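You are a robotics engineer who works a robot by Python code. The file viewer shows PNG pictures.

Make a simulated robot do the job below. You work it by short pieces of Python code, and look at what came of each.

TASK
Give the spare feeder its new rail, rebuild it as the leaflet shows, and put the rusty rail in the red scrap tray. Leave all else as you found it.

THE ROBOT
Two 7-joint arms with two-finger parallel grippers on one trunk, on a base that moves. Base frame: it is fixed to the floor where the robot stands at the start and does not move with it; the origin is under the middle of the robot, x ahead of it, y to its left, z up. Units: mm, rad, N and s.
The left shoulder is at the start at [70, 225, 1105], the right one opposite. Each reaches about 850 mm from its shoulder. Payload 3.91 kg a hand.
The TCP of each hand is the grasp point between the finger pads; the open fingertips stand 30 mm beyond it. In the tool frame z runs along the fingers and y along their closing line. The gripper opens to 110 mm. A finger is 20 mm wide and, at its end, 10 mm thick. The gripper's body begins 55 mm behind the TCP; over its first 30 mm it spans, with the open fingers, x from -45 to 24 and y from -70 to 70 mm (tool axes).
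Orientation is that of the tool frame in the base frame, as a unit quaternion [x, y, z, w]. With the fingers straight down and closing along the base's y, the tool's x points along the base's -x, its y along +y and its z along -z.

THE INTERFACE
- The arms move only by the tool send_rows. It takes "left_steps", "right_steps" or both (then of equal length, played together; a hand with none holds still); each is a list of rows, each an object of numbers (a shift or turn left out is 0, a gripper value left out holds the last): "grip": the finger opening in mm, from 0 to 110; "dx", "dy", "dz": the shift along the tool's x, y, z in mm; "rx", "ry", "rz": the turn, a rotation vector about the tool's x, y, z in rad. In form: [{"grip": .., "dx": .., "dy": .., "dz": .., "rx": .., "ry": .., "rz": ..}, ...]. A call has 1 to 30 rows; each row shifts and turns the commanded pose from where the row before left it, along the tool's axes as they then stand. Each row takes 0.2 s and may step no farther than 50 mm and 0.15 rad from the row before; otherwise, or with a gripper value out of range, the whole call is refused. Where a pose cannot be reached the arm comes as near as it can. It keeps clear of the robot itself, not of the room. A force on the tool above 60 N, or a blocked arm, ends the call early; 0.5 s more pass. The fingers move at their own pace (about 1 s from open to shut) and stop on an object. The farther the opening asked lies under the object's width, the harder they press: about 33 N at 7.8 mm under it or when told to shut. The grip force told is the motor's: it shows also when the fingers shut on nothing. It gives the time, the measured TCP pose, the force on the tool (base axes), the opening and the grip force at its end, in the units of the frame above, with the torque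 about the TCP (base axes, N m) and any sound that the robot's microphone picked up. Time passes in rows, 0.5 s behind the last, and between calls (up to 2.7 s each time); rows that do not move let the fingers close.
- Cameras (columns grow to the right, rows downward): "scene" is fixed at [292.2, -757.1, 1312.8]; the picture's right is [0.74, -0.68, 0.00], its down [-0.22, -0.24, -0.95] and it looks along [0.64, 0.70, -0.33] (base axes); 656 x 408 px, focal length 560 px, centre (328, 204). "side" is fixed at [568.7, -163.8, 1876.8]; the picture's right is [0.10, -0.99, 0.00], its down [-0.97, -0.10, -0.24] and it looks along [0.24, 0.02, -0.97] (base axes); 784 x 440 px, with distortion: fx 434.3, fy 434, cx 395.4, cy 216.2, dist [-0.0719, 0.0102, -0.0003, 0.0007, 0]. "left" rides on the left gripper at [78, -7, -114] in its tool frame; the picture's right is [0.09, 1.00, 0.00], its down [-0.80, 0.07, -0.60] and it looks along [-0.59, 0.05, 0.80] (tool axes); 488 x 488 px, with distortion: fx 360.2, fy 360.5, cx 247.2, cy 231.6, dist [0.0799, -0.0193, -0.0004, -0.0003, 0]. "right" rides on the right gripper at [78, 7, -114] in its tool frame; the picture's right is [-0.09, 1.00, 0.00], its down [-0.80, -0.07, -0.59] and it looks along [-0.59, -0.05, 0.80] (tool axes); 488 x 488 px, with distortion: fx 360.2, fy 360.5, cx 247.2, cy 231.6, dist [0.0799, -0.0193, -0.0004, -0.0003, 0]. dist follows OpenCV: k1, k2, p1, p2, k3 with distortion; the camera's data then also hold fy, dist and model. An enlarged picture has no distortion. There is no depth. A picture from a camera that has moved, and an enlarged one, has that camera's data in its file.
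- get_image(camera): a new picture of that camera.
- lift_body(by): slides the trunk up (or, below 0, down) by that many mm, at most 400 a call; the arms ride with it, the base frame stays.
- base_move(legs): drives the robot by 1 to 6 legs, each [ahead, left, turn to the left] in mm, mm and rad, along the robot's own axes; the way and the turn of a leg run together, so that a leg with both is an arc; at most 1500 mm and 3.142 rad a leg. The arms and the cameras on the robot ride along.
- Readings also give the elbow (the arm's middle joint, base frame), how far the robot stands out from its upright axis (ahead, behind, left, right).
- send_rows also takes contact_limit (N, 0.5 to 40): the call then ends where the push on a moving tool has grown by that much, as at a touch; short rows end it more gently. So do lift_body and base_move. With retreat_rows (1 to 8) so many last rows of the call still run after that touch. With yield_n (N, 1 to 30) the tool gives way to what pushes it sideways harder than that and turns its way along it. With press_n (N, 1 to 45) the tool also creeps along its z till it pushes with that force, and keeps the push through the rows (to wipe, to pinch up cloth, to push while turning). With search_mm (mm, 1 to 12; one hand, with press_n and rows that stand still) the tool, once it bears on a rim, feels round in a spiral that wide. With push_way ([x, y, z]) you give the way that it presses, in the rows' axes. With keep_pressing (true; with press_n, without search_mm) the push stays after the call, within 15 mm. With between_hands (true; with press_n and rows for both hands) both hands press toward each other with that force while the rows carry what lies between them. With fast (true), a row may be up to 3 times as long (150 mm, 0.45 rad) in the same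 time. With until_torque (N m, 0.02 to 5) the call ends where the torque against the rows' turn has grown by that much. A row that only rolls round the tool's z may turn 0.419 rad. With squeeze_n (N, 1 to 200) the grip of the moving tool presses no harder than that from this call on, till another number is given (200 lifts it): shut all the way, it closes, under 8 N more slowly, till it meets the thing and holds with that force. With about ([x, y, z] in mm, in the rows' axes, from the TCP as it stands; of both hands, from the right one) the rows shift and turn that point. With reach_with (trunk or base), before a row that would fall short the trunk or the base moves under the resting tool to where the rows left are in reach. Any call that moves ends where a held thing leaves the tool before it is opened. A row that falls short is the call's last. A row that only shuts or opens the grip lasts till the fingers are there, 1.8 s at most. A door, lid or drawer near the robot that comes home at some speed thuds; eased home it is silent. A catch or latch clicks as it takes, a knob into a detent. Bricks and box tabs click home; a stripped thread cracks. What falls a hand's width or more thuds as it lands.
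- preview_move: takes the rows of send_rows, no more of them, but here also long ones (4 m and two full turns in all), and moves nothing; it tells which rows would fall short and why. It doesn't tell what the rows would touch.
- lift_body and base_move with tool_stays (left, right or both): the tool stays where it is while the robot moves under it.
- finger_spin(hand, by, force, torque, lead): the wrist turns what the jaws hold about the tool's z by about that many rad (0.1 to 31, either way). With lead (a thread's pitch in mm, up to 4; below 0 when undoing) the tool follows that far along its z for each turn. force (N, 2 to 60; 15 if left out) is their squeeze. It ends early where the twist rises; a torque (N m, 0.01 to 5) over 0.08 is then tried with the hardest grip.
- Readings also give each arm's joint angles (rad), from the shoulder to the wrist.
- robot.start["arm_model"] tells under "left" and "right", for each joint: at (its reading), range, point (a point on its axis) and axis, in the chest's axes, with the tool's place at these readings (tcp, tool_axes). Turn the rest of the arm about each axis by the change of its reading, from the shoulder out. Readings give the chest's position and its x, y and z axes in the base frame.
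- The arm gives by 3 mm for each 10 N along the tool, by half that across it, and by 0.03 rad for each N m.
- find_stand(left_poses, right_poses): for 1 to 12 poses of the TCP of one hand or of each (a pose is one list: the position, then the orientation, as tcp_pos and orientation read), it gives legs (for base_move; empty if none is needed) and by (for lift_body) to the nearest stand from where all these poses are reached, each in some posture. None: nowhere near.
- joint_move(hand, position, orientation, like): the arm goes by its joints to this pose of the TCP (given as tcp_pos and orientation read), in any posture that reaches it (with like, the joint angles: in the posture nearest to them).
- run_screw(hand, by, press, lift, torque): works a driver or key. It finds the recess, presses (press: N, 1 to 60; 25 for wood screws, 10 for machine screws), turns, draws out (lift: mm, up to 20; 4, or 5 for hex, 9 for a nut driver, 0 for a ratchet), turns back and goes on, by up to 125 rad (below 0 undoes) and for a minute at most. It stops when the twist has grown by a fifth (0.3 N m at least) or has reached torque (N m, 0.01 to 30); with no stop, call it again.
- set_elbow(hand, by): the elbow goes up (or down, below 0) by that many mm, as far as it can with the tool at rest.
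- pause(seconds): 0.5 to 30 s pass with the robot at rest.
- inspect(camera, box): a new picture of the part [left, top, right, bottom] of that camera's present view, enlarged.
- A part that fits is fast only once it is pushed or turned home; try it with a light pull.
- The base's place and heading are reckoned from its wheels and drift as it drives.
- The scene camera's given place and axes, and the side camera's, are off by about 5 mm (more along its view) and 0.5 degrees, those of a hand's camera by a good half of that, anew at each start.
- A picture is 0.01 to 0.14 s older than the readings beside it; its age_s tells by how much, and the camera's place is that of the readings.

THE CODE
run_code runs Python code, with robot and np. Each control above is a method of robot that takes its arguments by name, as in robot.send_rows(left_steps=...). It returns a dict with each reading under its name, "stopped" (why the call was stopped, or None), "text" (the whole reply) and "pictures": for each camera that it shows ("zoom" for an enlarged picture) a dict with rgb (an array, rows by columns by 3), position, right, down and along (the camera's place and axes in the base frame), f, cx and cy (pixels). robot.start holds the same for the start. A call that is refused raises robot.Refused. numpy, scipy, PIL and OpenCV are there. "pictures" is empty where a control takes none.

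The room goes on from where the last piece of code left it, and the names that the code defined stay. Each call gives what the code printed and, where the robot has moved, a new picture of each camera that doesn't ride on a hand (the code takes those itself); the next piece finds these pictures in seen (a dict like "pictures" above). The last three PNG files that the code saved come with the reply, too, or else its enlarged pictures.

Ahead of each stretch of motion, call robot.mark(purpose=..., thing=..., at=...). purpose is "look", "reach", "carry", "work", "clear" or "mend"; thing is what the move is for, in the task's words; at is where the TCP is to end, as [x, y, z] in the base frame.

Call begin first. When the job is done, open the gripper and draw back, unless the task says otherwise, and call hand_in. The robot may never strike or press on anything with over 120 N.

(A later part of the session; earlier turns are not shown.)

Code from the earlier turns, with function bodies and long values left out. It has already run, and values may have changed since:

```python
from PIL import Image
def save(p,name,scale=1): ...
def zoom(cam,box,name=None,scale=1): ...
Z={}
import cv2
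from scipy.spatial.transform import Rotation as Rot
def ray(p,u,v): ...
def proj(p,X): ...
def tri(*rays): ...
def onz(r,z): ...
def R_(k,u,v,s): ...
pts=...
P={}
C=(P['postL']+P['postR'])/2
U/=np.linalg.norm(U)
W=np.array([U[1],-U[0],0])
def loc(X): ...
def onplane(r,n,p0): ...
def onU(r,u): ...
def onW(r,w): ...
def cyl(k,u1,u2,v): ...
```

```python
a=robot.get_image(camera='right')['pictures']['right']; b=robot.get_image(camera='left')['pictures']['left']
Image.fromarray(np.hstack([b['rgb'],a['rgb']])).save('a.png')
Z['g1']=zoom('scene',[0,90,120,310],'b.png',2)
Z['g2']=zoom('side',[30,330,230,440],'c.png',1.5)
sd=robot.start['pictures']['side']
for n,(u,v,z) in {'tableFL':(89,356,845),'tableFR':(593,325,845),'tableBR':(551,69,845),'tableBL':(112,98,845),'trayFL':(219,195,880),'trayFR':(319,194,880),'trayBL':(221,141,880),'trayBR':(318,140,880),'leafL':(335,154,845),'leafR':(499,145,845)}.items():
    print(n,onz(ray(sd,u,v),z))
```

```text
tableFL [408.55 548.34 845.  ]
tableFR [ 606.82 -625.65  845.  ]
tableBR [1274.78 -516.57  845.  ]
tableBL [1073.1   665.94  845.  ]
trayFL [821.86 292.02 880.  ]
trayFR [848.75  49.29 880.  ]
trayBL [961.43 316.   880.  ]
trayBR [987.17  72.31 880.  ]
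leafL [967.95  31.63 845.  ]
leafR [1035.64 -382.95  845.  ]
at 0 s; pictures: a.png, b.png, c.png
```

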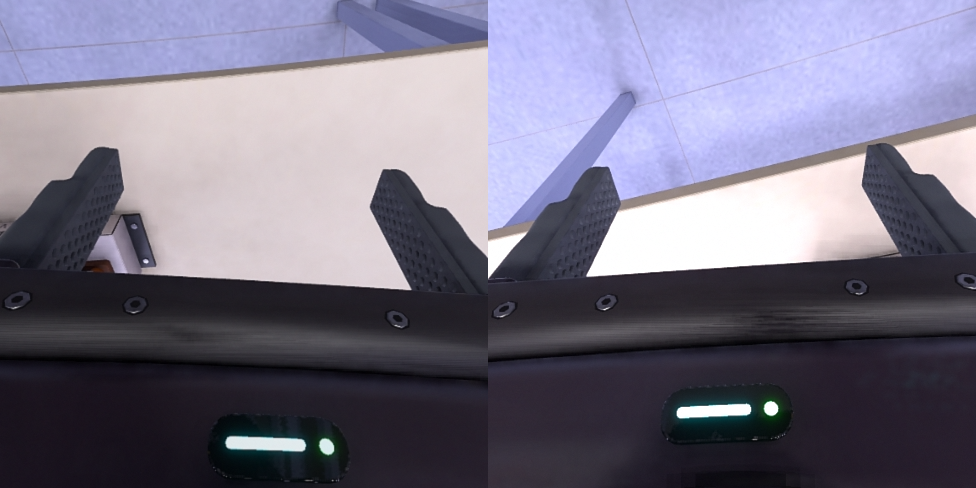

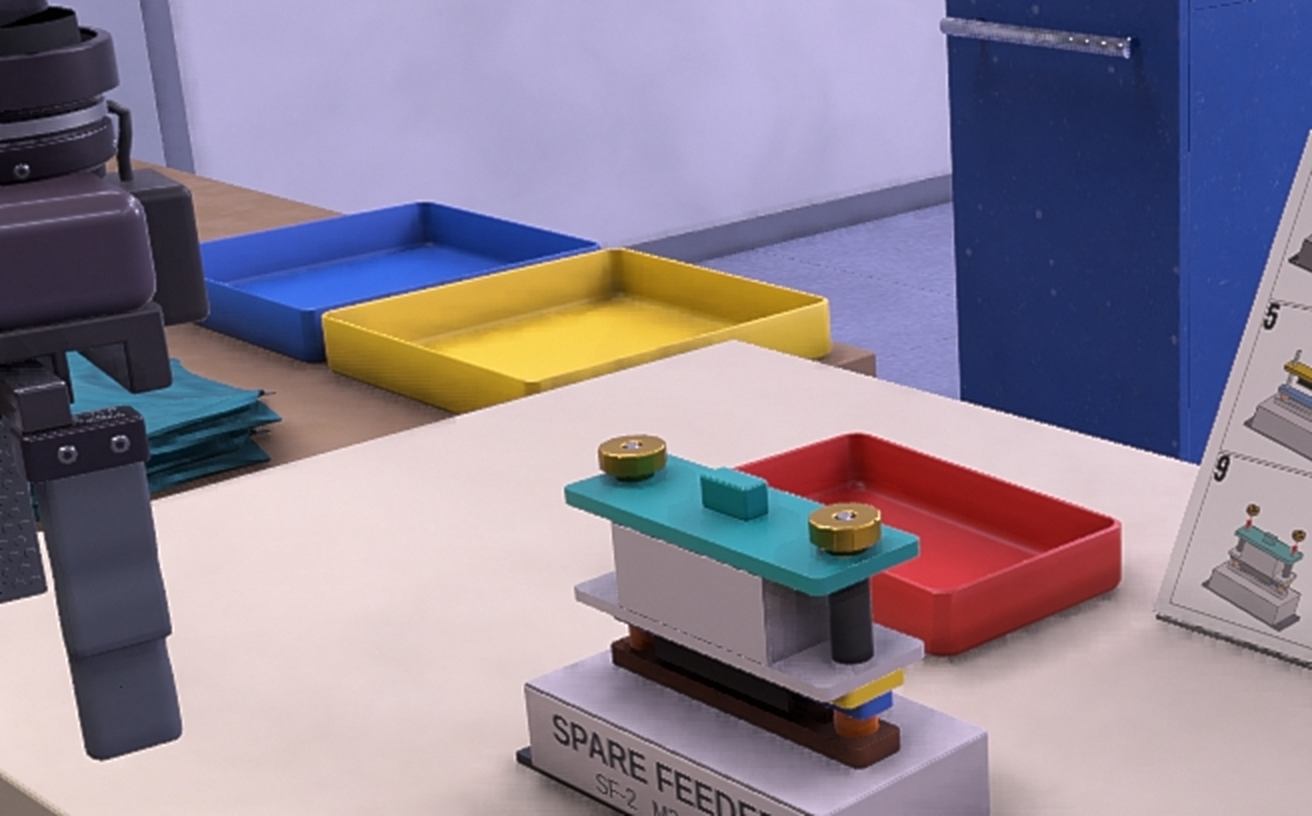

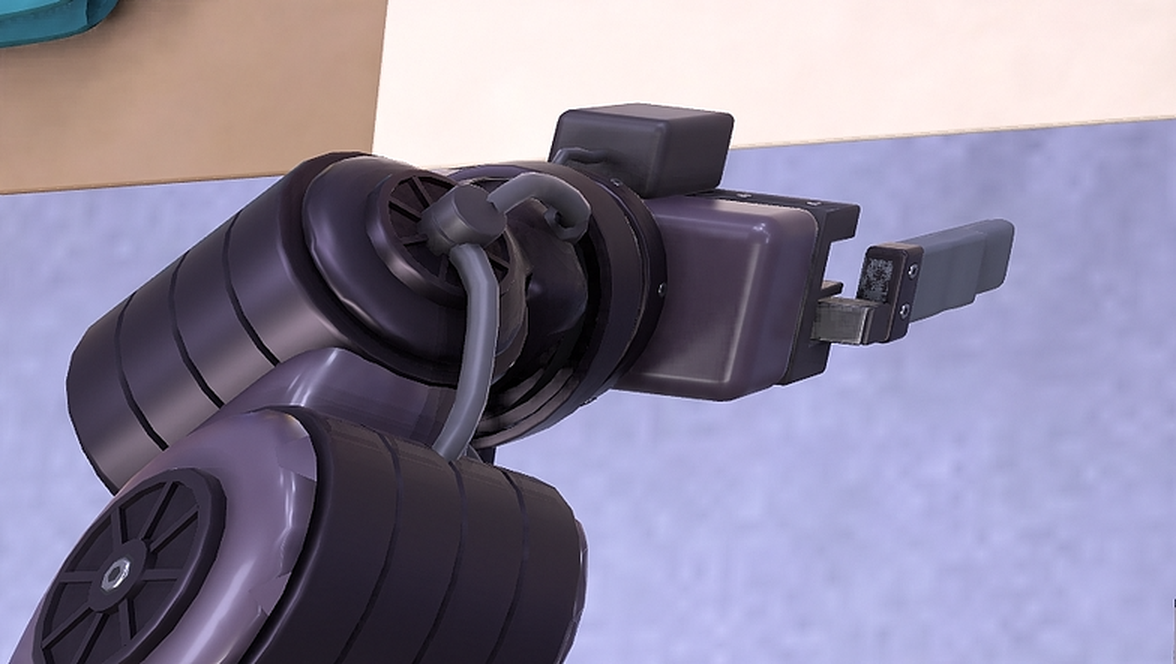

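```python
S=robot.start
def pose(r,h): return np.array(r[h+'_tcp_pos'],float), Rot.from_quat(r[h+'_orientation'])
pL,RL=pose(S,'left'); pR,RR=pose(S,'right')
from PIL import ImageDraw
def overlay(p,polys,name,scale=2,pts=()):
    im=Image.fromarray(p['rgb']).resize((int(p['rgb'].shape[1]*scale),int(p['rgb'].shape[0]*scale)),Image.LANCZOS); d=ImageDraw.Draw(im)
    for poly,col in polys:
        q=[tuple((proj(p,X))*scale) for X in poly]; d.line(q,fill=col,width=1)
    for X,col in pts:
        q=proj(p,X)*scale; d.line([q[0]-5,q[1],q[0]+5,q[1]],fill=col); d.line([q[0],q[1]-5,q[0],q[1]+5],fill=col)
    if name: im.save(name)
    return im
def rect(p,R,x0,x1,y0,y1,z): return [p+R.apply(v) for v in [(x0,y0,z),(x1,y0,z),(x1,y1,z),(x0,y1,z),(x0,y0,z)]]
def gp(p,R): return [(rect(p,R,-45,24,-70,70,-55),'red'),(rect(p,R,-45,24,-70,70,-85),'yellow'),(rect(p,R,-10,10,55,65,30),'lime'),(rect(p,R,-10,10,-65,-55,30),'lime')]
g1=zoom('scene',[0,60,150,310]); overlay(g1,gp(pR,RR),'a.png',2,[(pR+RR.apply([78,7,-114]),'cyan')])
g2=zoom('side',[30,330,230,440]); overlay(g2,gp(pL,RL),'b.png',1.5,[(pL+RL.apply([78,-7,-114]),'cyan')])
g3=zoom('side',[310,360,470,440]); overlay(g3,gp(pR,RR),'c.png',1.5,[(pR+RR.apply([78,7,-114]),'cyan')])
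```

```text
at 0 s; pictures: a.png, b.png, c.png
```

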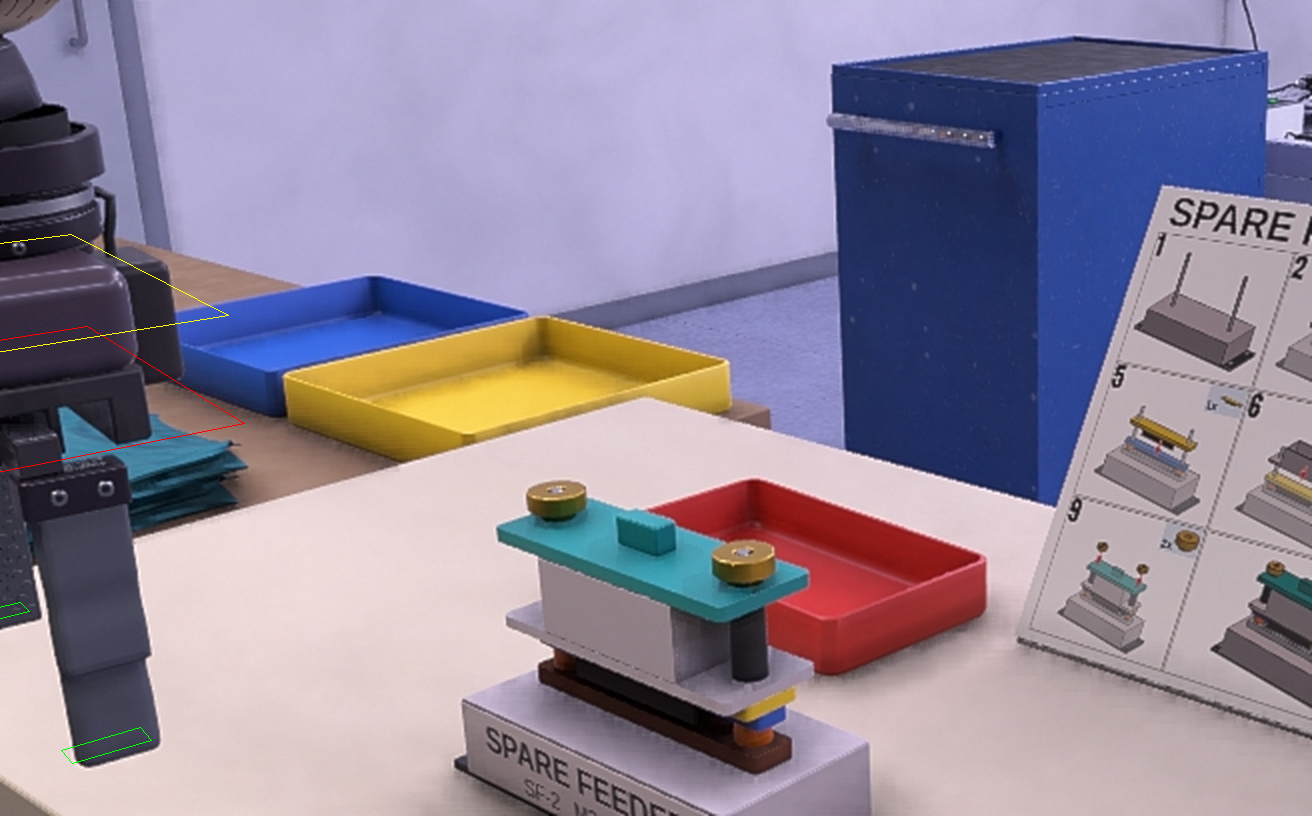

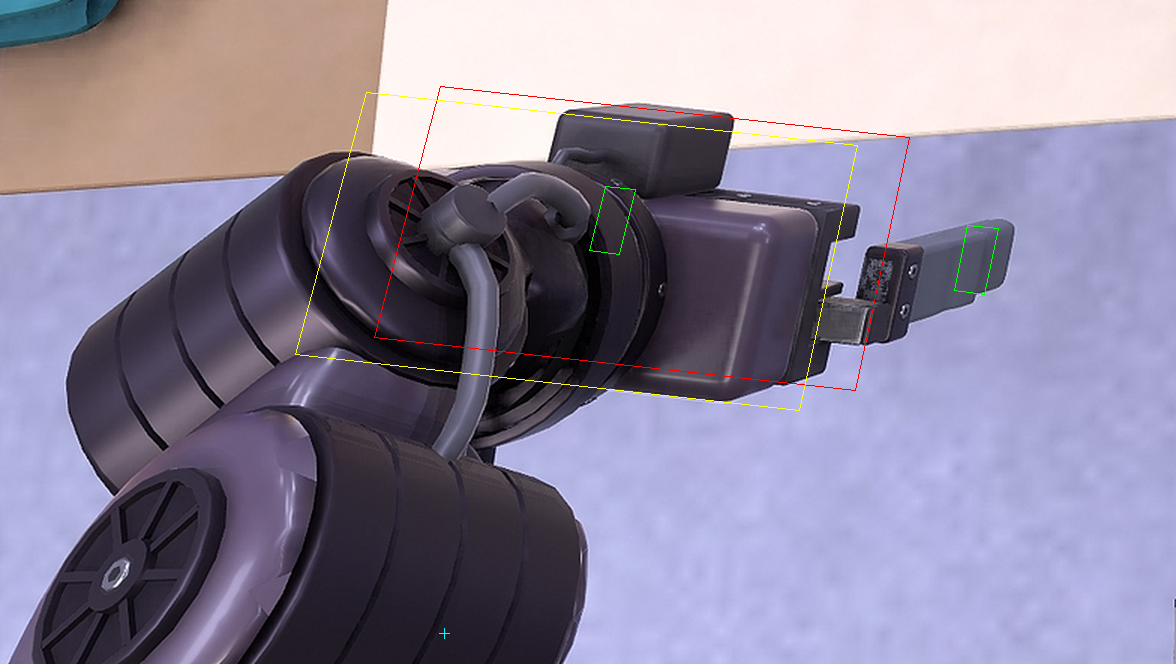

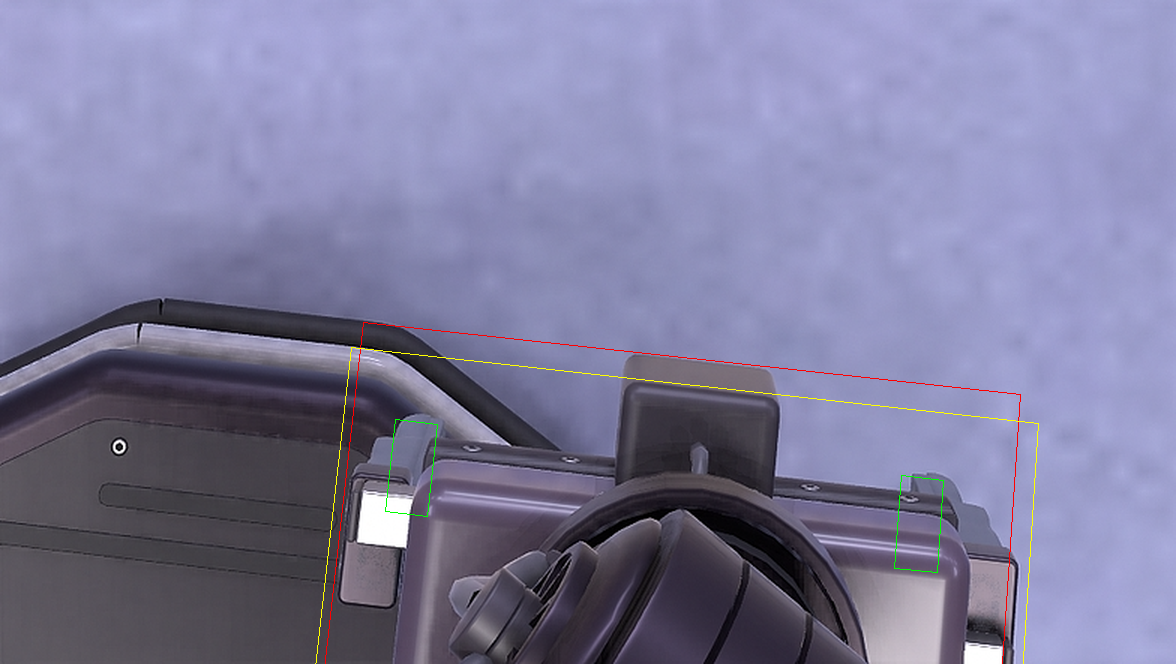

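```python
from scipy.optimize import least_squares
AM=S['arm_model']
def fk(h,q,full=False):
    m=AM[h]; T=np.eye(4); pts=[]
    for i in range(7):
        a=np.array(m['axis'][i]);a=a/np.linalg.norm(a);p=np.array(m['point'][i])
        pts.append(T[:3,:3]@p+T[:3,3])
        R=Rot.from_rotvec(a*(q[i]-m['at'][i])).as_matrix(); M=np.eye(4);M[:3,:3]=R;M[:3,3]=p-R@p; T=T@M
    p=T[:3,:3]@np.array(m['tcp'])+T[:3,3]; R=T[:3,:3]@np.array(m['tool_axes']).T
    return (p,R,pts) if full else (p,R)
def ik(h,p,R,chest,q0,wmid=0.02):
    # chest: (x,y,z,heading)
    Rc=Rot.from_euler('z',chest[3]).as_matrix(); pc=Rc.T@(np.array(p)-np.array(chest[:3])); Rr=Rc.T@R.as_matrix()
    rg=np.array(AM[h]['range']); q0=np.clip(q0,rg[:,0]+1e-3,rg[:,1]-1e-3)
    def f(q):
        a,b=fk(h,q); return np.r_[(a-pc),200*Rot.from_matrix(b@Rr.T).as_rotvec(),wmid*10*(q-q0)]
    s=least_squares(f,q0,bounds=(rg[:,0],rg[:,1])); e=f(s.x)
    return s.x,np.linalg.norm(e[:6]),np.min(np.minimum(s.x-rg[:,0],rg[:,1]-s.x))
def F(w,u,z): 
    X=C+W*w+U*u; X[2]=z; return X
def Rdown(xdir,lean=0):
    x=np.array(xdir,float);x/=np.linalg.norm(x);z=np.array([0,0,-1.]);y=np.cross(z,x)
    return Rot.from_matrix(np.c_[x,y,z])*Rot.from_rotvec([0,lean,0])
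RR0=Rdown(-U); RL0=Rdown(U)
for z in (50,150,250): print('base front',z,onz(ray(g3,165/1.5,298/1.5),z),onz(ray(g3,400/1.5,325/1.5),z))
tg={'nutR':(F(0,-70,1019),RR0),'nutL':(F(0,70,1019),RR0),'high':(F(0,0,1080),RR0),'rail':(F(0,0,926),RR0),
'spR+':(F(0,-55,934),Rdown(-U,0.5)),'spL+':(F(0,85,934),Rdown(-U,0.5)),'spR-':(F(0,-85,934),Rdown(-U,-0.6)),'spL-':(F(0,55,934),Rdown(-U,-0.6)),
'new':(F(80,-300,890),RR0),'tray':(F(200,125,880),RR0),'trayhi':(F(200,125,1000),RR0),'p1':(F(-120,-240,880),RR0),'p2':(F(-120,0,880),RR0),'p3':(F(-40,-430,880),RR0),'p4':(F(100,-80,880),RR0)}
print(Rdown(-U,0.5).apply([0,0,1]))
for ch in [(250,100,1105,0),(280,110,1105,0),(280,130,1105,0.16)]:
    print(ch)
    for k,(p,R) in tg.items():
        q0=np.array(S['right_joint angles']);q0[6]=1.0
        q,e,m=ik('right',p,R,ch,q0); print(' ',k,q,round(e,1),round(m,2))
    q0=np.array(S['left_joint angles']);q0[6]=0.8
    print('  L',ik('left',F(0,0,956),RL0,ch,q0))
print(robot.find_stand(right_poses=[list(p)+list(R.as_quat()) for k,(p,R) in tg.items() if k in('nutR','nutL','high','rail','new','tray','trayhi','p1')],left_poses=[list(F(0,0,956))+list(RL0.as_quat())])['text'])
```

```text
base front 50 [256.67  58.83  50.  ] [256.1  -70.49  50.  ]
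base front 150 [273.75  46.65 150.  ] [273.22 -75.6  150.  ]
base front 250 [290.83  34.46 250.  ] [290.33 -80.71 250.  ]
[ 0.08 -0.47 -0.88]
(250, 100, 1105, 0)
  nutR [ 2.54  0.51 -2.29  1.81 -1.23  0.75  0.96] 0.0 0.23
  nutL [ 2.43  0.24 -2.06  1.74 -1.18  0.78  1.28] 0.0 0.28
  high [ 2.59  0.33 -2.18  1.69 -1.3   0.92  1.02] 0.0 0.17
  rail [ 2.3   0.4  -2.21  1.88 -1.08  0.54  1.23] 0.0 0.36
  spR+ [ 2.36  0.09 -2.34  1.81 -1.32  0.51  1.19] 0.0 0.15
  spL+ [ 2.34 -0.28 -2.22  1.55 -1.35  0.73  1.31] 0.0 0.11
  spR- [ 2.27  0.96 -2.33  1.83 -0.86  0.79  0.85] 0.0 0.24
  spL- [ 2.11  0.74 -2.1   1.94 -0.7   0.59  1.24] 0.0 0.46
  new [ 2.12  0.61 -2.57  1.18 -1.13  0.65  0.33] 0.0 0.0
  tray [ 1.84 -0.4  -2.57  0.56 -0.98  1.03  1.02] 9.0 0.0
  trayhi [ 2.08 -0.39 -2.57  0.62 -1.03  1.2   0.99] 17.8 0.0
  p1 [ 2.57  1.29 -2.57  2.11 -1.44  0.2   0.53] 0.0 0.0
  p2 [ 2.33  0.57 -2.21  2.34 -1.01  0.33  1.5 ] 0.0 0.17
  p3 [ 2.25  1.04 -2.57  1.23 -1.32  0.43 -0.08] 0.0 0.0
  p4 [ 2.12  0.32 -2.4   1.43 -1.01  0.6   0.9 ] 0.0 0.17
  L (array([ 2.2 , -0.18, -2.  ,  1.35, -1.17,  0.73,  1.71]), np.float64(0.0002770836454923365), np.float64(0.2243814032800484))
(280, 110, 1105, 0)
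  nutR [ 2.59  0.6  -2.29  1.94 -1.25  0.73  0.99] 0.0 0.22
  nutL [ 2.47  0.31 -2.03  1.87 -1.18  0.77  1.35] 0.0 0.29
  high [ 2.64  0.42 -2.14  1.83 -1.31  0.9   1.08] 0.0 0.16
  rail [ 2.34  0.47 -2.2   2.01 -1.08  0.52  1.28] 0.0 0.36
  spR+ [ 2.4   0.15 -2.31  1.95 -1.33  0.49  1.26] 0.0 0.14
  spL+ [ 2.36 -0.22 -2.15  1.7  -1.35  0.7   1.4 ] 0.0 0.12
  spR- [ 2.35  1.05 -2.38  1.94 -0.89  0.76  0.84] 0.0 0.18
  spL- [ 2.17  0.82 -2.14  2.06 -0.69  0.56  1.26] 0.0 0.43
  new [ 2.2   0.72 -2.57  1.33 -1.15  0.57  0.33] 0.0 0.0
  tray [ 1.96 -0.32 -2.5   0.82 -0.92  0.95  1.13] 0.0 0.07
  trayhi [ 2.13 -0.39 -2.57  0.69 -1.09  1.24  0.96] 1.4 0.0
  p1 [ 2.56  1.32 -2.57  2.14 -1.47  0.17  0.55] 22.4 0.0
  p2 [ 2.37  0.62 -2.21  2.46 -1.01  0.31  1.55] 0.0 0.06
  p3 [ 2.34  1.16 -2.57  1.32 -1.38  0.34 -0.12] 0.0 0.0
  p4 [ 2.17  0.41 -2.38  1.59 -1.02  0.54  0.93] 0.0 0.18
  L (array([ 2.22, -0.17, -1.94,  1.44, -1.16,  0.7 ,  1.8 ]), np.float64(0.00031349159623165075), np.float64(0.23118584774276266))
(280, 130, 1105, 0.16)
  nutR [ 2.77  0.85 -2.44  2.07 -1.39  0.68  0.94] 0.0 0.07
  nutL [ 2.57  0.56 -2.13  2.05 -1.23  0.74  1.38] 0.0 0.24
  high [ 2.77  0.65 -2.26  1.98 -1.41  0.87  1.06] 0.0 0.06
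  rail [ 2.48  0.74 -2.35  2.17 -1.14  0.47  1.27] 0.0 0.22
  spR+ [ 2.48  0.4  -2.42  2.13 -1.37  0.43  1.3 ] 0.0 0.1
  spL+ [ 2.38  0.03 -2.2   1.92 -1.36  0.64  1.51] 0.0 0.1
  spR- [ 2.63  1.4  -2.54  2.   -1.23  0.67  0.67] 0.0 0.03
  spL- [ 2.39  1.12 -2.35  2.2  -0.79  0.55  1.2 ] 0.0 0.22
  new [ 2.33  1.06 -2.57  1.39 -1.34  0.39  0.19] 0.0 0.0
  tray [ 2.02  0.04 -2.36  1.13 -1.04  0.72  1.11] 0.0 0.21
  trayhi [ 2.24 -0.04 -2.43  1.06 -1.13  1.    1.01] 0.0 0.13
  p1 [ 2.41  1.41 -2.57  2.01 -1.47  0.07  0.53] 101.2 0.0
  p2 [ 1.99  1.04 -1.85  2.51 -1.47  0.25  1.45] 14.6 0.0
  p3 [ 2.4   1.38 -2.57  1.13 -1.47  0.21 -0.32] 37.2 0.0
  p4 [ 2.3   0.69 -2.51  1.75 -1.06  0.46  0.91] 0.0 0.06
  L (array([ 2.06, -0.4 , -1.74,  1.13, -1.41,  0.56,  1.55]), np.float64(6.1208125406427), np.float64(1.1657341758564144e-15))
legs: [[375.0, 150.0, 0.0]]
by: 100.0
at 0 s; pictures: scene, side
```

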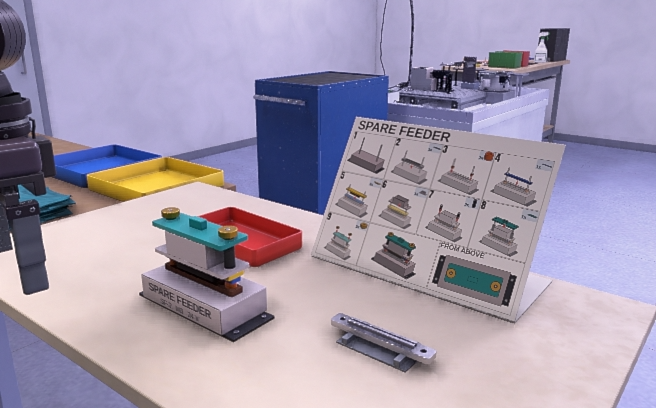

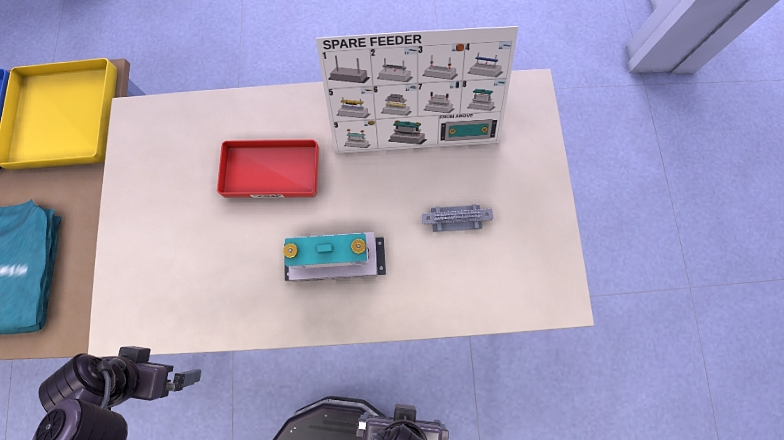

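```python
import time
def rodr(a,t):
    K=np.array([[0,-a[2],a[1]],[a[2],0,-a[0]],[-a[1],a[0],0]]); return np.eye(3)+np.sin(t)*K+(1-np.cos(t))*K@K
AX={h:[np.array(a)/np.linalg.norm(a) for a in AM[h]['axis']] for h in AM}
def fkj(h,q):
    m=AM[h]; R=np.eye(3);t=np.zeros(3);ax=[];pt=[]
    for i in range(7):
        a=AX[h][i];p=np.array(m['point'][i]); ax.append(R@a);pt.append(R@p+t)
        r=rodr(a,q[i]-m['at'][i]); t=R@(p-r@p)+t; R=R@r
    p=R@np.array(m['tcp'])+t; Rt=R@np.array(m['tool_axes']).T
    J=np.array([np.r_[np.cross(a,p-o),200*a] for a,o in zip(ax,pt)]).T
    return p,Rt,J,pt
def ikm(h,p,R,chest,q0,n=150):
    Rc=Rot.from_euler('z',chest[3]).as_matrix(); pc=Rc.T@(np.array(p)-np.array(chest[:3])); Rr=Rc.T@R.as_matrix()
    rg=np.array(AM[h]['range']); q=np.array(q0,float)
    for it in range(n):
        a,b,J,pt=fkj(h,q); e=np.r_[pc-a,200*Rot.from_matrix(Rr@b.T).as_rotvec()]
        Jp=J.T@np.linalg.inv(J@J.T+25*np.eye(6)); nv=np.linalg.svd(J)[2][-1]
        g=np.exp(-(q-rg[:,0])/0.12)-np.exp(-(rg[:,1]-q)/0.12)
        dq=Jp@e+(0.25*nv*(nv@g) if it<n-15 else 0)
        s=np.abs(dq).max(); q=np.clip(q+dq*min(1,0.15/max(s,1e-9)),rg[:,0],rg[:,1])
    mm=np.minimum(q-rg[:,0],rg[:,1]-q)
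    return q,np.linalg.norm(e),mm.min(),int(mm.argmin())+1,Rc@pt[3]+np.array(chest[:3])
qR0=np.array(S['right_joint angles']);qR0[6]=1.0
qL0=np.array(S['left_joint angles']);qL0[6]=0.8
t=time.time()
for ch in [(260,100,1105,0),(260,100,1205,0),(280,110,1205,0),(280,110,1280,0),(280,60,1205,0.16),(260,130,1205,0)]:
    print(ch,' '.join(f"{k}:{(lambda r:('%.2f(j%d)'%(r[2],r[3]) if r[1]<1 else 'X%.0f'%r[1]))(ikm('right',p,R,ch,qR0,80))}" for k,(p,R) in tg.items()), 'L',ikm('left',F(0,0,956),RL0,ch,qL0,80)[1:4])
print(time.time()-t)
for k in('nutR','rail','new','tray','p1'): print(k,ikm('right',*tg[k],(280,110,1205,0),qR0))
```

```text
(260, 100, 1105, 0) nutR:0.25(j5) nutL:0.41(j5) high:0.28(j5) rail:0.37(j3) spR+:0.19(j3) spL+:0.10(j2) spR-:0.44(j5) spL-:0.53(j3) new:0.17(j5) tray:X22 trayhi:X70 p1:X9 p2:0.14(j4) p3:0.05(j5) p4:0.31(j5) L (np.float64(1.3354899557816003e-13), np.float64(0.2237523321343977), 2)
(260, 100, 1205, 0) nutR:0.30(j5) nutL:0.43(j3) high:0.36(j5) rail:0.39(j3) spR+:0.19(j3) spL+:0.09(j2) spR-:0.48(j3) spL-:0.50(j3) new:0.28(j5) tray:X45 trayhi:X26 p1:0.16(j5) p2:0.25(j4) p3:0.23(j5) p4:0.37(j5) L (np.float64(2.960452162573165e-13), np.float64(0.21845078930040657), 2)
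(280, 110, 1205, 0) nutR:0.29(j5) nutL:0.44(j3) high:0.35(j5) rail:0.39(j3) spR+:0.19(j3) spL+:0.12(j2) spR-:0.48(j3) spL-:0.50(j3) new:0.28(j5) tray:0.04(j2) trayhi:0.07(j2) p1:0.12(j5) p2:0.18(j4) p3:0.22(j5) p4:0.37(j5) L (np.float64(1.2807698898254603e-13), np.float64(0.20455492346463802), 2)
(280, 110, 1280, 0) nutR:0.32(j5) nutL:0.42(j3) high:0.38(j3) rail:0.40(j3) spR+:0.19(j3) spL+:0.11(j2) spR-:0.49(j3) spL-:0.49(j3) new:0.38(j5) tray:X20 trayhi:0.07(j2) p1:0.36(j5) p2:0.33(j4) p3:0.39(j5) p4:0.42(j3) L (np.float64(2.4375833341740274e-13), np.float64(0.1910525087521045), 2)
(280, 60, 1205, 0.16) nutR:0.26(j5) nutL:0.43(j3) high:0.33(j5) rail:0.38(j5) spR+:0.18(j3) spL+:0.15(j2) spR-:0.49(j4) spL-:0.42(j4) new:0.24(j5) tray:0.20(j2) trayhi:0.21(j2) p1:0.09(j5) p2:0.13(j4) p3:0.10(j5) p4:0.35(j5) L (np.float64(1.443805017893106e-13), np.float64(0.16568010128288171), 2)
(260, 130, 1205, 0) nutR:0.27(j5) nutL:0.41(j3) high:0.32(j5) rail:0.37(j5) spR+:0.18(j3) spL+:0.17(j2) spR-:0.48(j3) spL-:0.49(j3) new:0.28(j5) tray:0.02(j3) trayhi:0.05(j3) p1:0.14(j5) p2:0.22(j4) p3:0.23(j5) p4:0.36(j5) L (np.float64(1.414702827322541e-13), np.float64(0.12698460418239554), 2)
8.034393072128296
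nutR (array([ 2.33,  0.66, -2.26,  2.01, -1.18,  0.45,  1.07]), np.float64(7.995898997586328e-14), np.float64(0.290442512250217), 5, array([ 532.53, -287.97, 1366.23]))
rail (array([ 2.02,  0.49, -2.17,  1.97, -1.08,  0.23,  1.25]), np.float64(1.6074852332886217e-13), np.float64(0.38696708284712966), 5, array([ 596.  , -241.54, 1315.42]))
new (array([ 1.82,  0.82, -2.22,  1.23, -1.19,  0.31,  0.25]), np.float64(2.3547158526353386e-13), np.float64(0.27929493305838005), 5, array([ 558.37, -324.21, 1247.07]))
tray (array([ 1.64, -0.36, -2.41,  0.55, -1.09,  0.75,  0.91]), np.float64(2.986454737772269e-13), np.float64(0.039737359404163786), 2, array([ 622.59,    3.64, 1209.34]))
p1 (array([ 1.93,  1.48, -2.17,  2.11, -1.35, -0.1 ,  0.44]), np.float64(3.4967418162906163e-13), np.float64(0.12039065908805502), 5, array([ 390.6 , -412.45, 1209.96]))
at 0 s; pictures: none, as the robot has not moved
```

```python
RS=Rdown(-U,0.47)
tg={'nutR':(F(0,-70,1019),RR0),'nutL':(F(0,70,1019),RR0),'high':(F(0,0,1070),RR0),'rail':(F(0,0,926),RR0),
'spR':(F(0,-56,934),RS),'spL':(F(0,84,934),RS),'spLhi':(F(0,84,1050),RS),
'new':(F(80,-300,890),RR0),'newhi':(F(60,-260,1040),RR0),'tray':(F(200,130,880),RR0),'trayhi':(F(170,110,1000),RR0),
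'lid':(F(-100,-225,885),RR0),'lidhi':(F(-80,-200,1040),RR0),'hop':(F(-10,-235,890),RR0),'blue':(F(-120,0,877),RR0),'nutP':(F(110,70,877),RR0),'spP':(F(110,-150,880),RS)}
def rep(ch):
    out=[]
    for k,(p,R) in tg.items():
        r=ikm('right',p,R,ch,qR0,70); out.append(f"{k}:"+('%.2f(%d)'%(r[2],r[3]) if r[1]<1 else 'X%.0f'%r[1]))
    r=ikm('left',F(0,0,956),RL0,ch,qL0,70); r2=ikm('left',F(0,0,1070),RL0,ch,qL0,70)
    print(np.round(ch,2),' '.join(out),'L %.2f %.2f'%(r[2],r2[2]),round(r[1],1),round(r2[1],1))
for wb,ub,hd,z in [(-406,132,0.165,1205),(-406,110,0.165,1205),(-415,120,0.165,1215),(-415,100,0.25,1215),(-425,110,0.25,1205),(-406,120,0.165,1240)]:
    b=F(wb,ub,z); rep((b[0],b[1],z,hd))
```

```text
[ 280.25   59.57 1205.      0.16] nutR:0.26(5) nutL:0.43(3) high:0.34(5) rail:0.38(3) spR:0.19(3) spL:0.19(2) spLhi:0.20(2) new:0.24(5) newhi:0.04(5) tray:0.19(2) trayhi:0.32(3) lid:0.06(5) lidhi:X67 hop:0.18(5) blue:0.13(4) nutP:0.39(3) spP:0.15(5) L 0.16 0.18 0.0 0.0
[ 283.85   37.87 1205.      0.16] nutR:0.29(5) nutL:0.45(5) high:0.37(5) rail:0.39(3) spR:0.20(3) spL:0.13(2) spLhi:0.14(2) new:0.25(5) newhi:0.06(5) tray:0.10(2) trayhi:0.30(2) lid:0.09(5) lidhi:X25 hop:0.20(5) blue:0.16(4) nutP:0.39(3) spP:0.16(5) L 0.22 0.25 0.0 0.0
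[ 273.34   46.26 1215.      0.16] nutR:0.28(5) nutL:0.43(3) high:0.36(5) rail:0.38(3) spR:0.19(3) spL:0.15(2) spLhi:0.16(2) new:0.27(5) newhi:0.07(5) tray:0.08(2) trayhi:0.31(3) lid:0.12(5) lidhi:X26 hop:0.22(5) blue:0.19(4) nutP:0.39(3) spP:0.16(5) L 0.19 0.21 0.0 0.0
[ 276.61   26.53 1215.      0.25] nutR:0.26(5) nutL:0.43(3) high:0.34(5) rail:0.38(3) spR:0.19(3) spL:0.19(2) spLhi:0.19(2) new:0.23(5) newhi:0.01(5) tray:0.21(2) trayhi:0.32(3) lid:0.09(5) lidhi:X82 hop:0.17(5) blue:0.16(4) nutP:0.39(3) spP:0.15(5) L 0.15 0.17 0.0 0.0
[ 265.11   34.76 1205.      0.25] nutR:0.24(5) nutL:0.41(3) high:0.32(5) rail:0.37(5) spR:0.17(3) spL:0.22(2) spLhi:0.21(2) new:0.22(5) newhi:0.00(5) tray:0.21(2) trayhi:0.30(3) lid:0.06(5) lidhi:X88 hop:0.15(5) blue:0.15(4) nutP:0.39(3) spP:0.14(5) L 0.11 0.12 0.0 0.0
[ 282.21   47.74 1240.      0.16] nutR:0.29(5) nutL:0.43(3) high:0.37(5) rail:0.39(3) spR:0.20(3) spL:0.15(2) spLhi:0.17(2) new:0.30(5) newhi:0.09(5) tray:0.10(2) trayhi:0.34(3) lid:0.20(5) lidhi:X26 hop:0.26(5) blue:0.22(4) nutP:0.40(3) spP:0.17(5) L 0.19 0.21 0.0 0.0
at 0 s; pictures: none, as the robot has not moved
```

```python
b=F(-410,125,1225); ch=(b[0],b[1],1225,0.165); print(ch)
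us=[250,180,100,0,-100,-170,-240,-300]
for z in (880,1040):
    print('z',z,us)
    for w in (200,110,20,-50,-120):
        print(w,' '.join((lambda r:('%.2f(%d)'%(r[2],r[3]) if r[1]<1 else '  X%3.0f '%r[1]))(ikm('right',F(w,u,z),RR0,ch,qR0,60)) for u in us))
```

```text
(np.float64(277.44832119843136), np.float64(52.01203591960139), 1225, 0.165)
z 880 [250, 180, 100, 0, -100, -170, -240, -300]
200   X152    X 29  0.24(2) 0.35(3) 0.36(5) 0.34(5) 0.32(5) 0.30(5)
110   X 13  0.25(2) 0.39(3) 0.38(3) 0.38(5) 0.35(5) 0.33(5) 0.31(5)
20 0.14(2) 0.34(2) 0.40(3) 0.38(3) 0.35(5) 0.31(5) 0.28(5) 0.25(5)
-50 0.17(2) 0.35(2) 0.40(3) 0.38(3) 0.32(5) 0.26(5) 0.21(5) 0.18(5)
-120 0.15(2) 0.31(2) 0.35(4) 0.18(4) 0.13(4) 0.17(4) 0.14(5) 0.15(5)
z 1040 [250, 180, 100, 0, -100, -170, -240, -300]
200   X 83    X  8  0.22(3) 0.25(3) 0.22(5) 0.18(5) 0.14(5) 0.09(5)
110 0.01(2) 0.26(2) 0.37(3) 0.32(3) 0.25(5) 0.19(5) 0.13(5) 0.09(5)
20 0.17(2) 0.38(2) 0.44(3) 0.36(3) 0.23(5) 0.13(5) 0.04(5)   X  2 
-50 0.22(2) 0.43(2) 0.42(4) 0.26(4) 0.20(5) 0.04(5)   X 50    X105 
-120 0.22(2) 0.43(4) 0.21(4) 0.02(4)   X 19    X 38    X159    X161
at 0 s; pictures: none, as the robot has not moved
```

```python
LOG=[]
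last=dict(S)
def upd(r,show=True):
    global last
    for k,v in r.items():
        if k not in('pictures',): last[k]=v
    LOG.append({k:v for k,v in r.items() if k!='pictures'})
    return r
robot.mark(purpose='reach',thing="spare feeder's right nut",at=[float(x) for x in F(0,-70,1019)])
r=upd(robot.lift_body(by=120)); print(r['text'])
th=0.167; A=np.array([[np.sin(th)/th,-(1-np.cos(th))/th],[(1-np.cos(th))/th,np.sin(th)/th]]); a,l=np.linalg.solve(A,[277.4-1.8,52-0.3]); print(a,l)
r=upd(robot.base_move(legs=[[float(a),float(l),th]])); print(r['text'])
```

```text
time_s: 2.0
left_tcp_pos: [440.8, 231.2, 1248.1]
left_orientation: [0.0, 1.0, 0.001, -0.001]
left_wrist_force: [0.5, -0.6, 0.0]
left_ft_torque: [-0.01, -0.02, -0.04]
left_gripper_width: 110.3
left_grip_force: 0.2
left_joint angles: [2.852, 0.497, -2.452, 1.719, -1.466, 1.002, 2.334]
left_elbow: [161.5, 359.2, 1480.2]
right_tcp_pos: [401.3, -188.4, 1228.1]
right_orientation: [0.0, 1.0, 0.001, -0.002]
right_wrist_force: [0.4, 0.1, -0.1]
right_ft_torque: [0.01, -0.01, -0.03]
right_gripper_width: 109.8
right_grip_force: 0.1
right_joint angles: [2.812, 0.588, -2.239, 1.909, -1.464, 0.949, 2.588]
right_elbow: [165.2, -378.0, 1465.5]
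trunk travel left (down, up): [-720.0, 220.0]
robot x, y, heading: [1.8, 0.3, -0.002]
stands out: [493.0, 265.0, 436.0, 455.0]
chest position: [4.8, 0.7, 1224.0]
chest axes: [[1.0, 0.0, -0.0035], [0.0, 1.0, -0.0001], [0.0035, 0.0001, 1.0]]
279.27613471235276 28.567189004457994
time_s: 5.0
left_tcp_pos: [673.6, 355.1, 1248.4]
left_orientation: [-0.084, 0.996, 0.0, -0.002]
left_wrist_force: [-0.6, -0.5, -0.3]
left_ft_torque: [-0.02, 0.01, 0.01]
left_gripper_width: 110.3
left_grip_force: 0.0
left_joint angles: [2.852, 0.497, -2.454, 1.719, -1.466, 1.004, 2.332]
left_elbow: [378.0, 429.4, 1478.8]
right_tcp_pos: [706.9, -66.2, 1230.0]
right_orientation: [-0.084, 0.996, -0.002, -0.001]
right_wrist_force: [0.1, 1.1, -0.6]
right_ft_torque: [0.02, 0.01, -0.02]
right_gripper_width: 109.8
right_grip_force: 0.1
right_joint angles: [2.813, 0.588, -2.239, 1.909, -1.464, 0.949, 2.588]
right_elbow: [504.5, -291.1, 1467.1]
trunk travel left (down, up): [-720.0, 220.0]
robot x, y, heading: [276.1, 50.8, 0.171]
stands out: [493.0, 265.0, 436.0, 455.0]
chest position: [282.2, 51.9, 1224.8]
chest axes: [[0.9857, 0.1684, -0.0037], [-0.1684, 0.9857, -0.0002], [0.0036, 0.0008, 1.0]]
at 5 s; pictures: scene, side
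```

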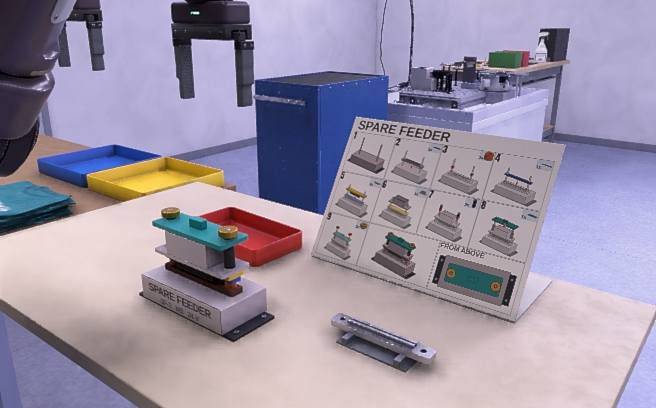

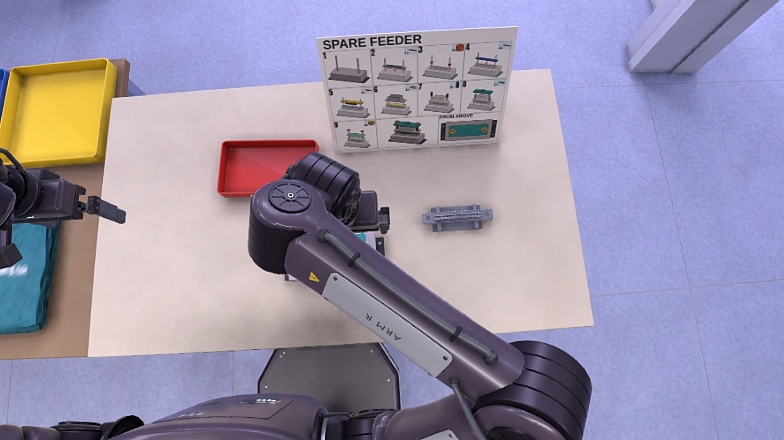

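```python
from scipy.spatial.transform import Slerp
def cur(h): return pose(last,h)
def fpos(X): return loc(X)
def path_rows(p0,R0,g0,wps,vmax=45,amax=14,rad=25,wmax=0.13,vend=None):
    """wps: list of dict(p=,R=,g=,v=,r=). Rounded polyline, resampled to 0.2 s rows."""
    Ps=[np.array(p0,float)];Rs=[R0];Gs=[g0];Vs=[];Rd=[0]
    for w in wps:
        Ps.append(np.array(w.get('p',Ps[-1]),float));Rs.append(w.get('R',Rs[-1]));Gs.append(w.get('g',Gs[-1]));Vs.append(w.get('v',vmax));Rd.append(w.get('r',rad))
    n=len(Ps); L=[max(np.linalg.norm(Ps[i+1]-Ps[i]),1e-6) for i in range(n-1)]
    ts=[];pp=[]
    def lin(t):
        i=min(int(t),n-2); return Ps[i]+(Ps[i+1]-Ps[i])*(t-i)
    rr=[0]+[min(Rd[i],L[i-1]*(0.5 if i>1 else 0.95),L[i]*(0.5 if i<n-2 else 0.95)) for i in range(1,n-1)]+[0]
    for i in range(n-1):
        a=i+rr[i]/L[i]; b=i+1-rr[i+1]/L[i]
        for t in np.linspace(a,b,80): ts.append(t);pp.append(lin(t))
        if i<n-2 and rr[i+1]>0:
            c=i+1+rr[i+1]/L[i+1]; A_,B_,C_=lin(b),Ps[i+1],lin(c)
            for s in np.linspace(0,1,41)[1:-1]:
                ts.append(b+(i+1-b)*2*s if s<.5 else i+1+(c-i-1)*(2*s-1)); pp.append((1-s)**2*A_+2*s*(1-s)*B_+s*s*C_)
    ts=np.clip(np.array(ts),0,n-1);pp=np.array(pp); sl=Slerp(np.arange(n),Rot.concatenate(Rs)); RR_=sl(ts)
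    dp=np.linalg.norm(np.diff(pp,axis=0),axis=1); dr=(RR_[:-1].inv()*RR_[1:]).magnitude()
    ds=np.maximum(dp,dr*vmax/wmax)+1e-9; s=np.r_[0,np.cumsum(ds)]
    v=np.array([Vs[min(int(t),n-2)] for t in ts],float)
    v[0]=min(v[0],amax/3); v[-1]=min(v[-1],vend or amax/4)
    for i in range(1,len(v)): v[i]=min(v[i],np.sqrt(v[i-1]**2+2*amax*ds[i-1]))
    for i in range(len(v)-2,-1,-1): v[i]=min(v[i],np.sqrt(v[i+1]**2+2*amax*ds[i]))
    T=np.r_[0,np.cumsum(2*ds/(v[1:]+v[:-1]))]; N=max(1,int(np.ceil(T[-1])))
    tt=np.interp(np.linspace(0,T[-1],N+1),T,np.arange(len(T)))
    out=[]
    for x in tt[1:]:
        p=np.array([np.interp(x,np.arange(len(T)),pp[:,k]) for k in range(3)]); t=np.interp(x,np.arange(len(T)),ts)
        i=min(int(t-1e-9),n-2); out.append((p,sl([t])[0],Gs[i+1] if Gs[i+1]!=Gs[i] or Gs[i+1] is not None else None))
    return out
def to_rows(p0,R0,seq):
    rows=[];p,R=p0,R0
    for q,Q,g in seq:
        d=R.inv().apply(q-p); rv=(R.inv()*Q).as_rotvec()
        row=dict(dx=float(d[0]),dy=float(d[1]),dz=float(d[2]),rx=float(rv[0]),ry=float(rv[1]),rz=float(rv[2]))
        if g is not None: row['grip']=float(g)
        rows.append(row);p,R=q,Q
    return rows
def brief(r,h='right'):
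    p,R=pose(r,h); f=np.array(r[h+'_wrist_force']); t=np.array(r[h+'_ft_torque'])
    q=np.array(r[h+'_joint angles']); rg=np.array(AM[h]['range']); mm=np.minimum(q-rg[:,0],rg[:,1]-q)
    known=('time_s','left_','right_','trunk','robot x','stands','chest')
    extra=[l for l in r['text'].split('\n') if not l.startswith(known)]
    z=R.apply([0,0,1]);x=R.apply([1,0,0])
    print(f"t={r['time_s']} {h} wuz={loc(p)} lean(w,u)=({z@W:.3f},{z@U:.3f}) x.W={x@W:.3f} F(w,u,z)={np.array([f@W,f@U,f[2]])} T={np.array([t@W,t@U,t[2]])} open={r[h+'_gripper_width']} gf={r[h+'_grip_force']} marg={mm.min():.2f}(j{mm.argmin()+1})",r['stopped'] or '',extra or '')
def go(h,wps,tail=(),preview=False,pk={},**kw):
    p0,R0=cur(h); seq=path_rows(p0,R0,None,wps,**pk); rows=to_rows(p0,R0,seq)+list(tail)
    if preview:
        print(len(rows),'rows:',robot.preview_move(**{h+'_steps':rows[:30]})['text']); return
    assert len(rows)<=30,len(rows)
    r=upd(robot.send_rows(**{h+'_steps':rows},**kw)); brief(r,h); return r
def hcam(h,name=None,scale=2):
    p=robot.get_image(camera=h)['pictures'][h]
    if name: save(p,name,scale)
    return p
def mark(purpose,thing,X): robot.mark(purpose=purpose,thing=thing,at=[round(float(x),1) for x in X])
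H0=hcam('right'); H0pose=cur('right')
overlay(H0,[],'a.png',2,[(P['postL'],'red'),(P['postR'],'red')])
G0=zoom('scene',[150,0,290,125]); pR,RR=cur('right'); overlay(G0,gp(pR,RR),'b.png',2)
go('right',[dict(p=F(0,-70,1065),R=RR0,g=52)],preview=True)
```

```text
15 rows: every row is in reach
at 5 s; pictures: scene, side, a.png, b.png
```

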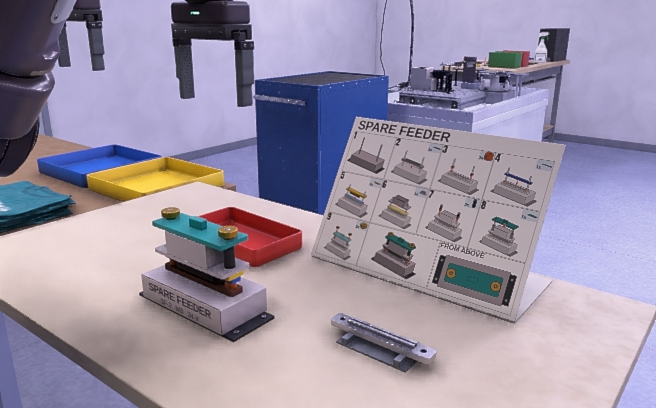

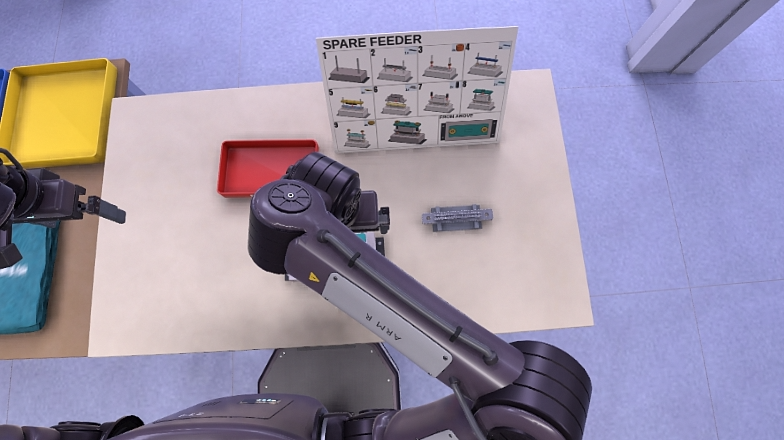

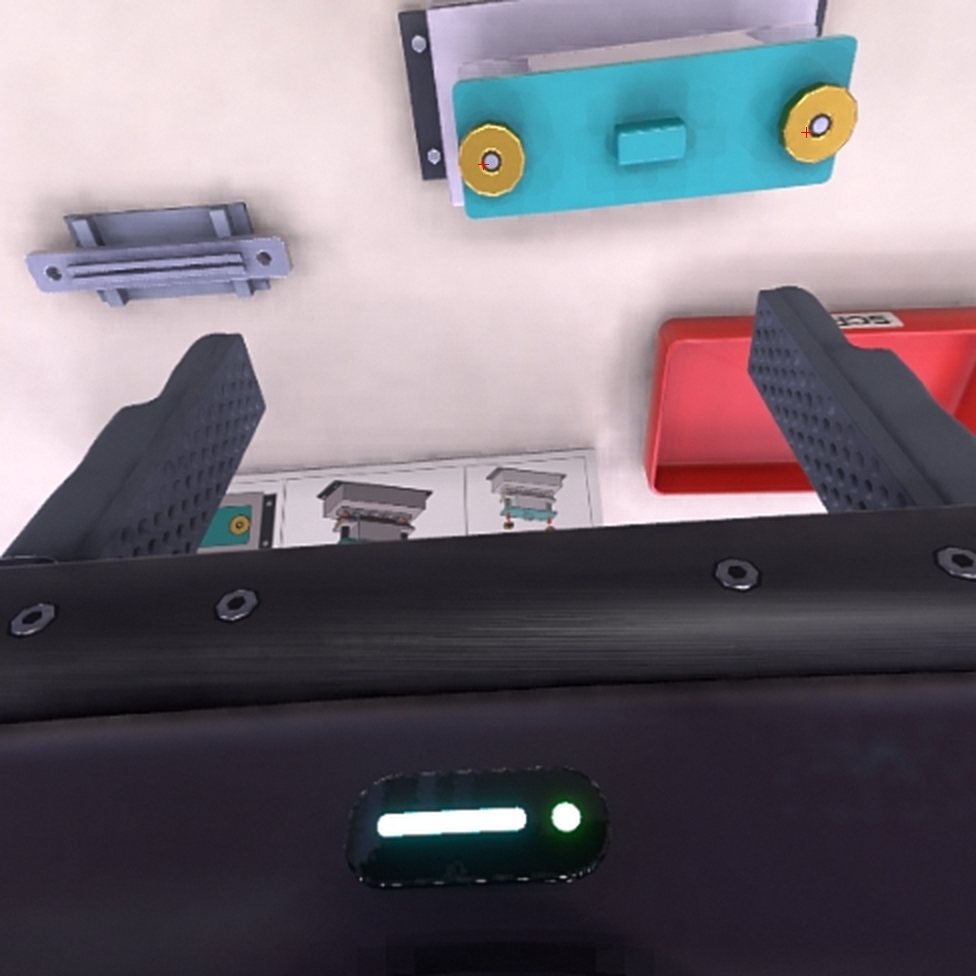

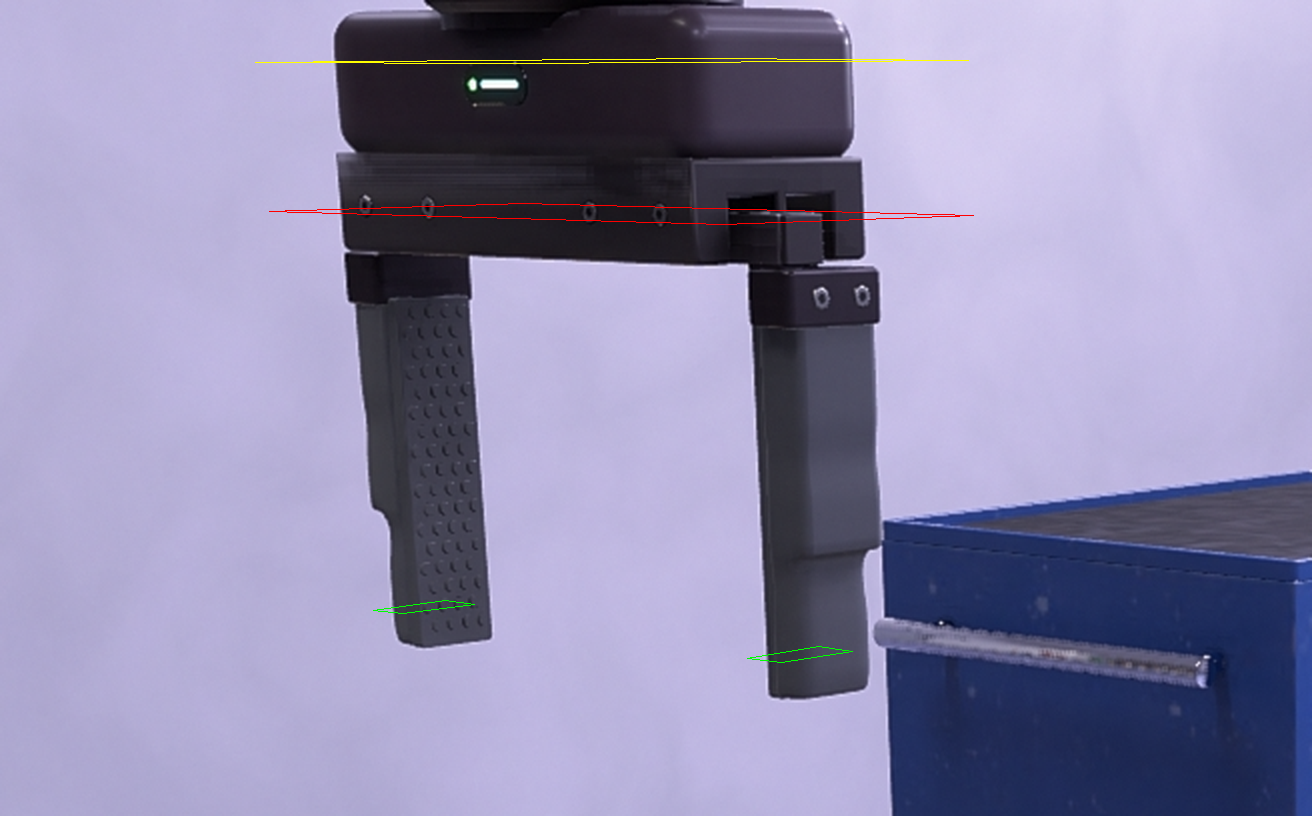

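```python
Z['h0a']=zoom('right',[195,0,435,130],'a.png',2); Z['h0b']=zoom('right',[5,80,155,200],'b.png',2); Z['h0c']=zoom('right',[80,120,440,300],'c.png',2)
for k in ('h0a','h0b','h0c'): print(k,Z[k]['rgb'].shape,{a:b for a,b in Z[k].items() if a!='rgb'})
print({a:b for a,b in H0.items() if a!='rgb'})
```

```text
h0a (488, 488, 3) {'position': array([ 627.8,  -74.5, 1343.1]), 'right': array([-0.08,  1.  , -0.  ]), 'down': array([0.8 , 0.07, 0.59]), 'along': array([ 0.59,  0.05, -0.81]), 'f': 747.8, 'cx': 107.3, 'cy': 517.4, 'age_s': 0.094}
h0b (488, 488, 3) {'position': array([ 627.8,  -74.5, 1343.1]), 'right': array([-0.08,  1.  , -0.  ]), 'down': array([0.8 , 0.07, 0.59]), 'along': array([ 0.59,  0.05, -0.81]), 'f': 1218.8, 'cx': 794.2, 'cy': 547.3, 'age_s': 0.094}
h0c (488, 488, 3) {'position': array([ 627.8,  -74.5, 1343.1]), 'right': array([-0.08,  1.  , -0.  ]), 'down': array([0.8 , 0.07, 0.59]), 'along': array([ 0.59,  0.05, -0.81]), 'f': 497.3, 'cx': 227.0, 'cy': 273.2, 'age_s': 0.094}
{'position': array([ 627.8,  -74.5, 1343.1]), 'right': array([-0.08,  1.  , -0.  ]), 'down': array([0.8 , 0.07, 0.59]), 'along': array([ 0.59,  0.05, -0.81]), 'f': 360.2, 'cx': 247.2, 'cy': 231.6, 'fy': 360.5, 'dist': array([ 0.08, -0.02, -0.  , -0.  ,  0.  ]), 'model': 'radial', 'age_s': 0.094}
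at 5 s; pictures: a.png, b.png, c.png
```

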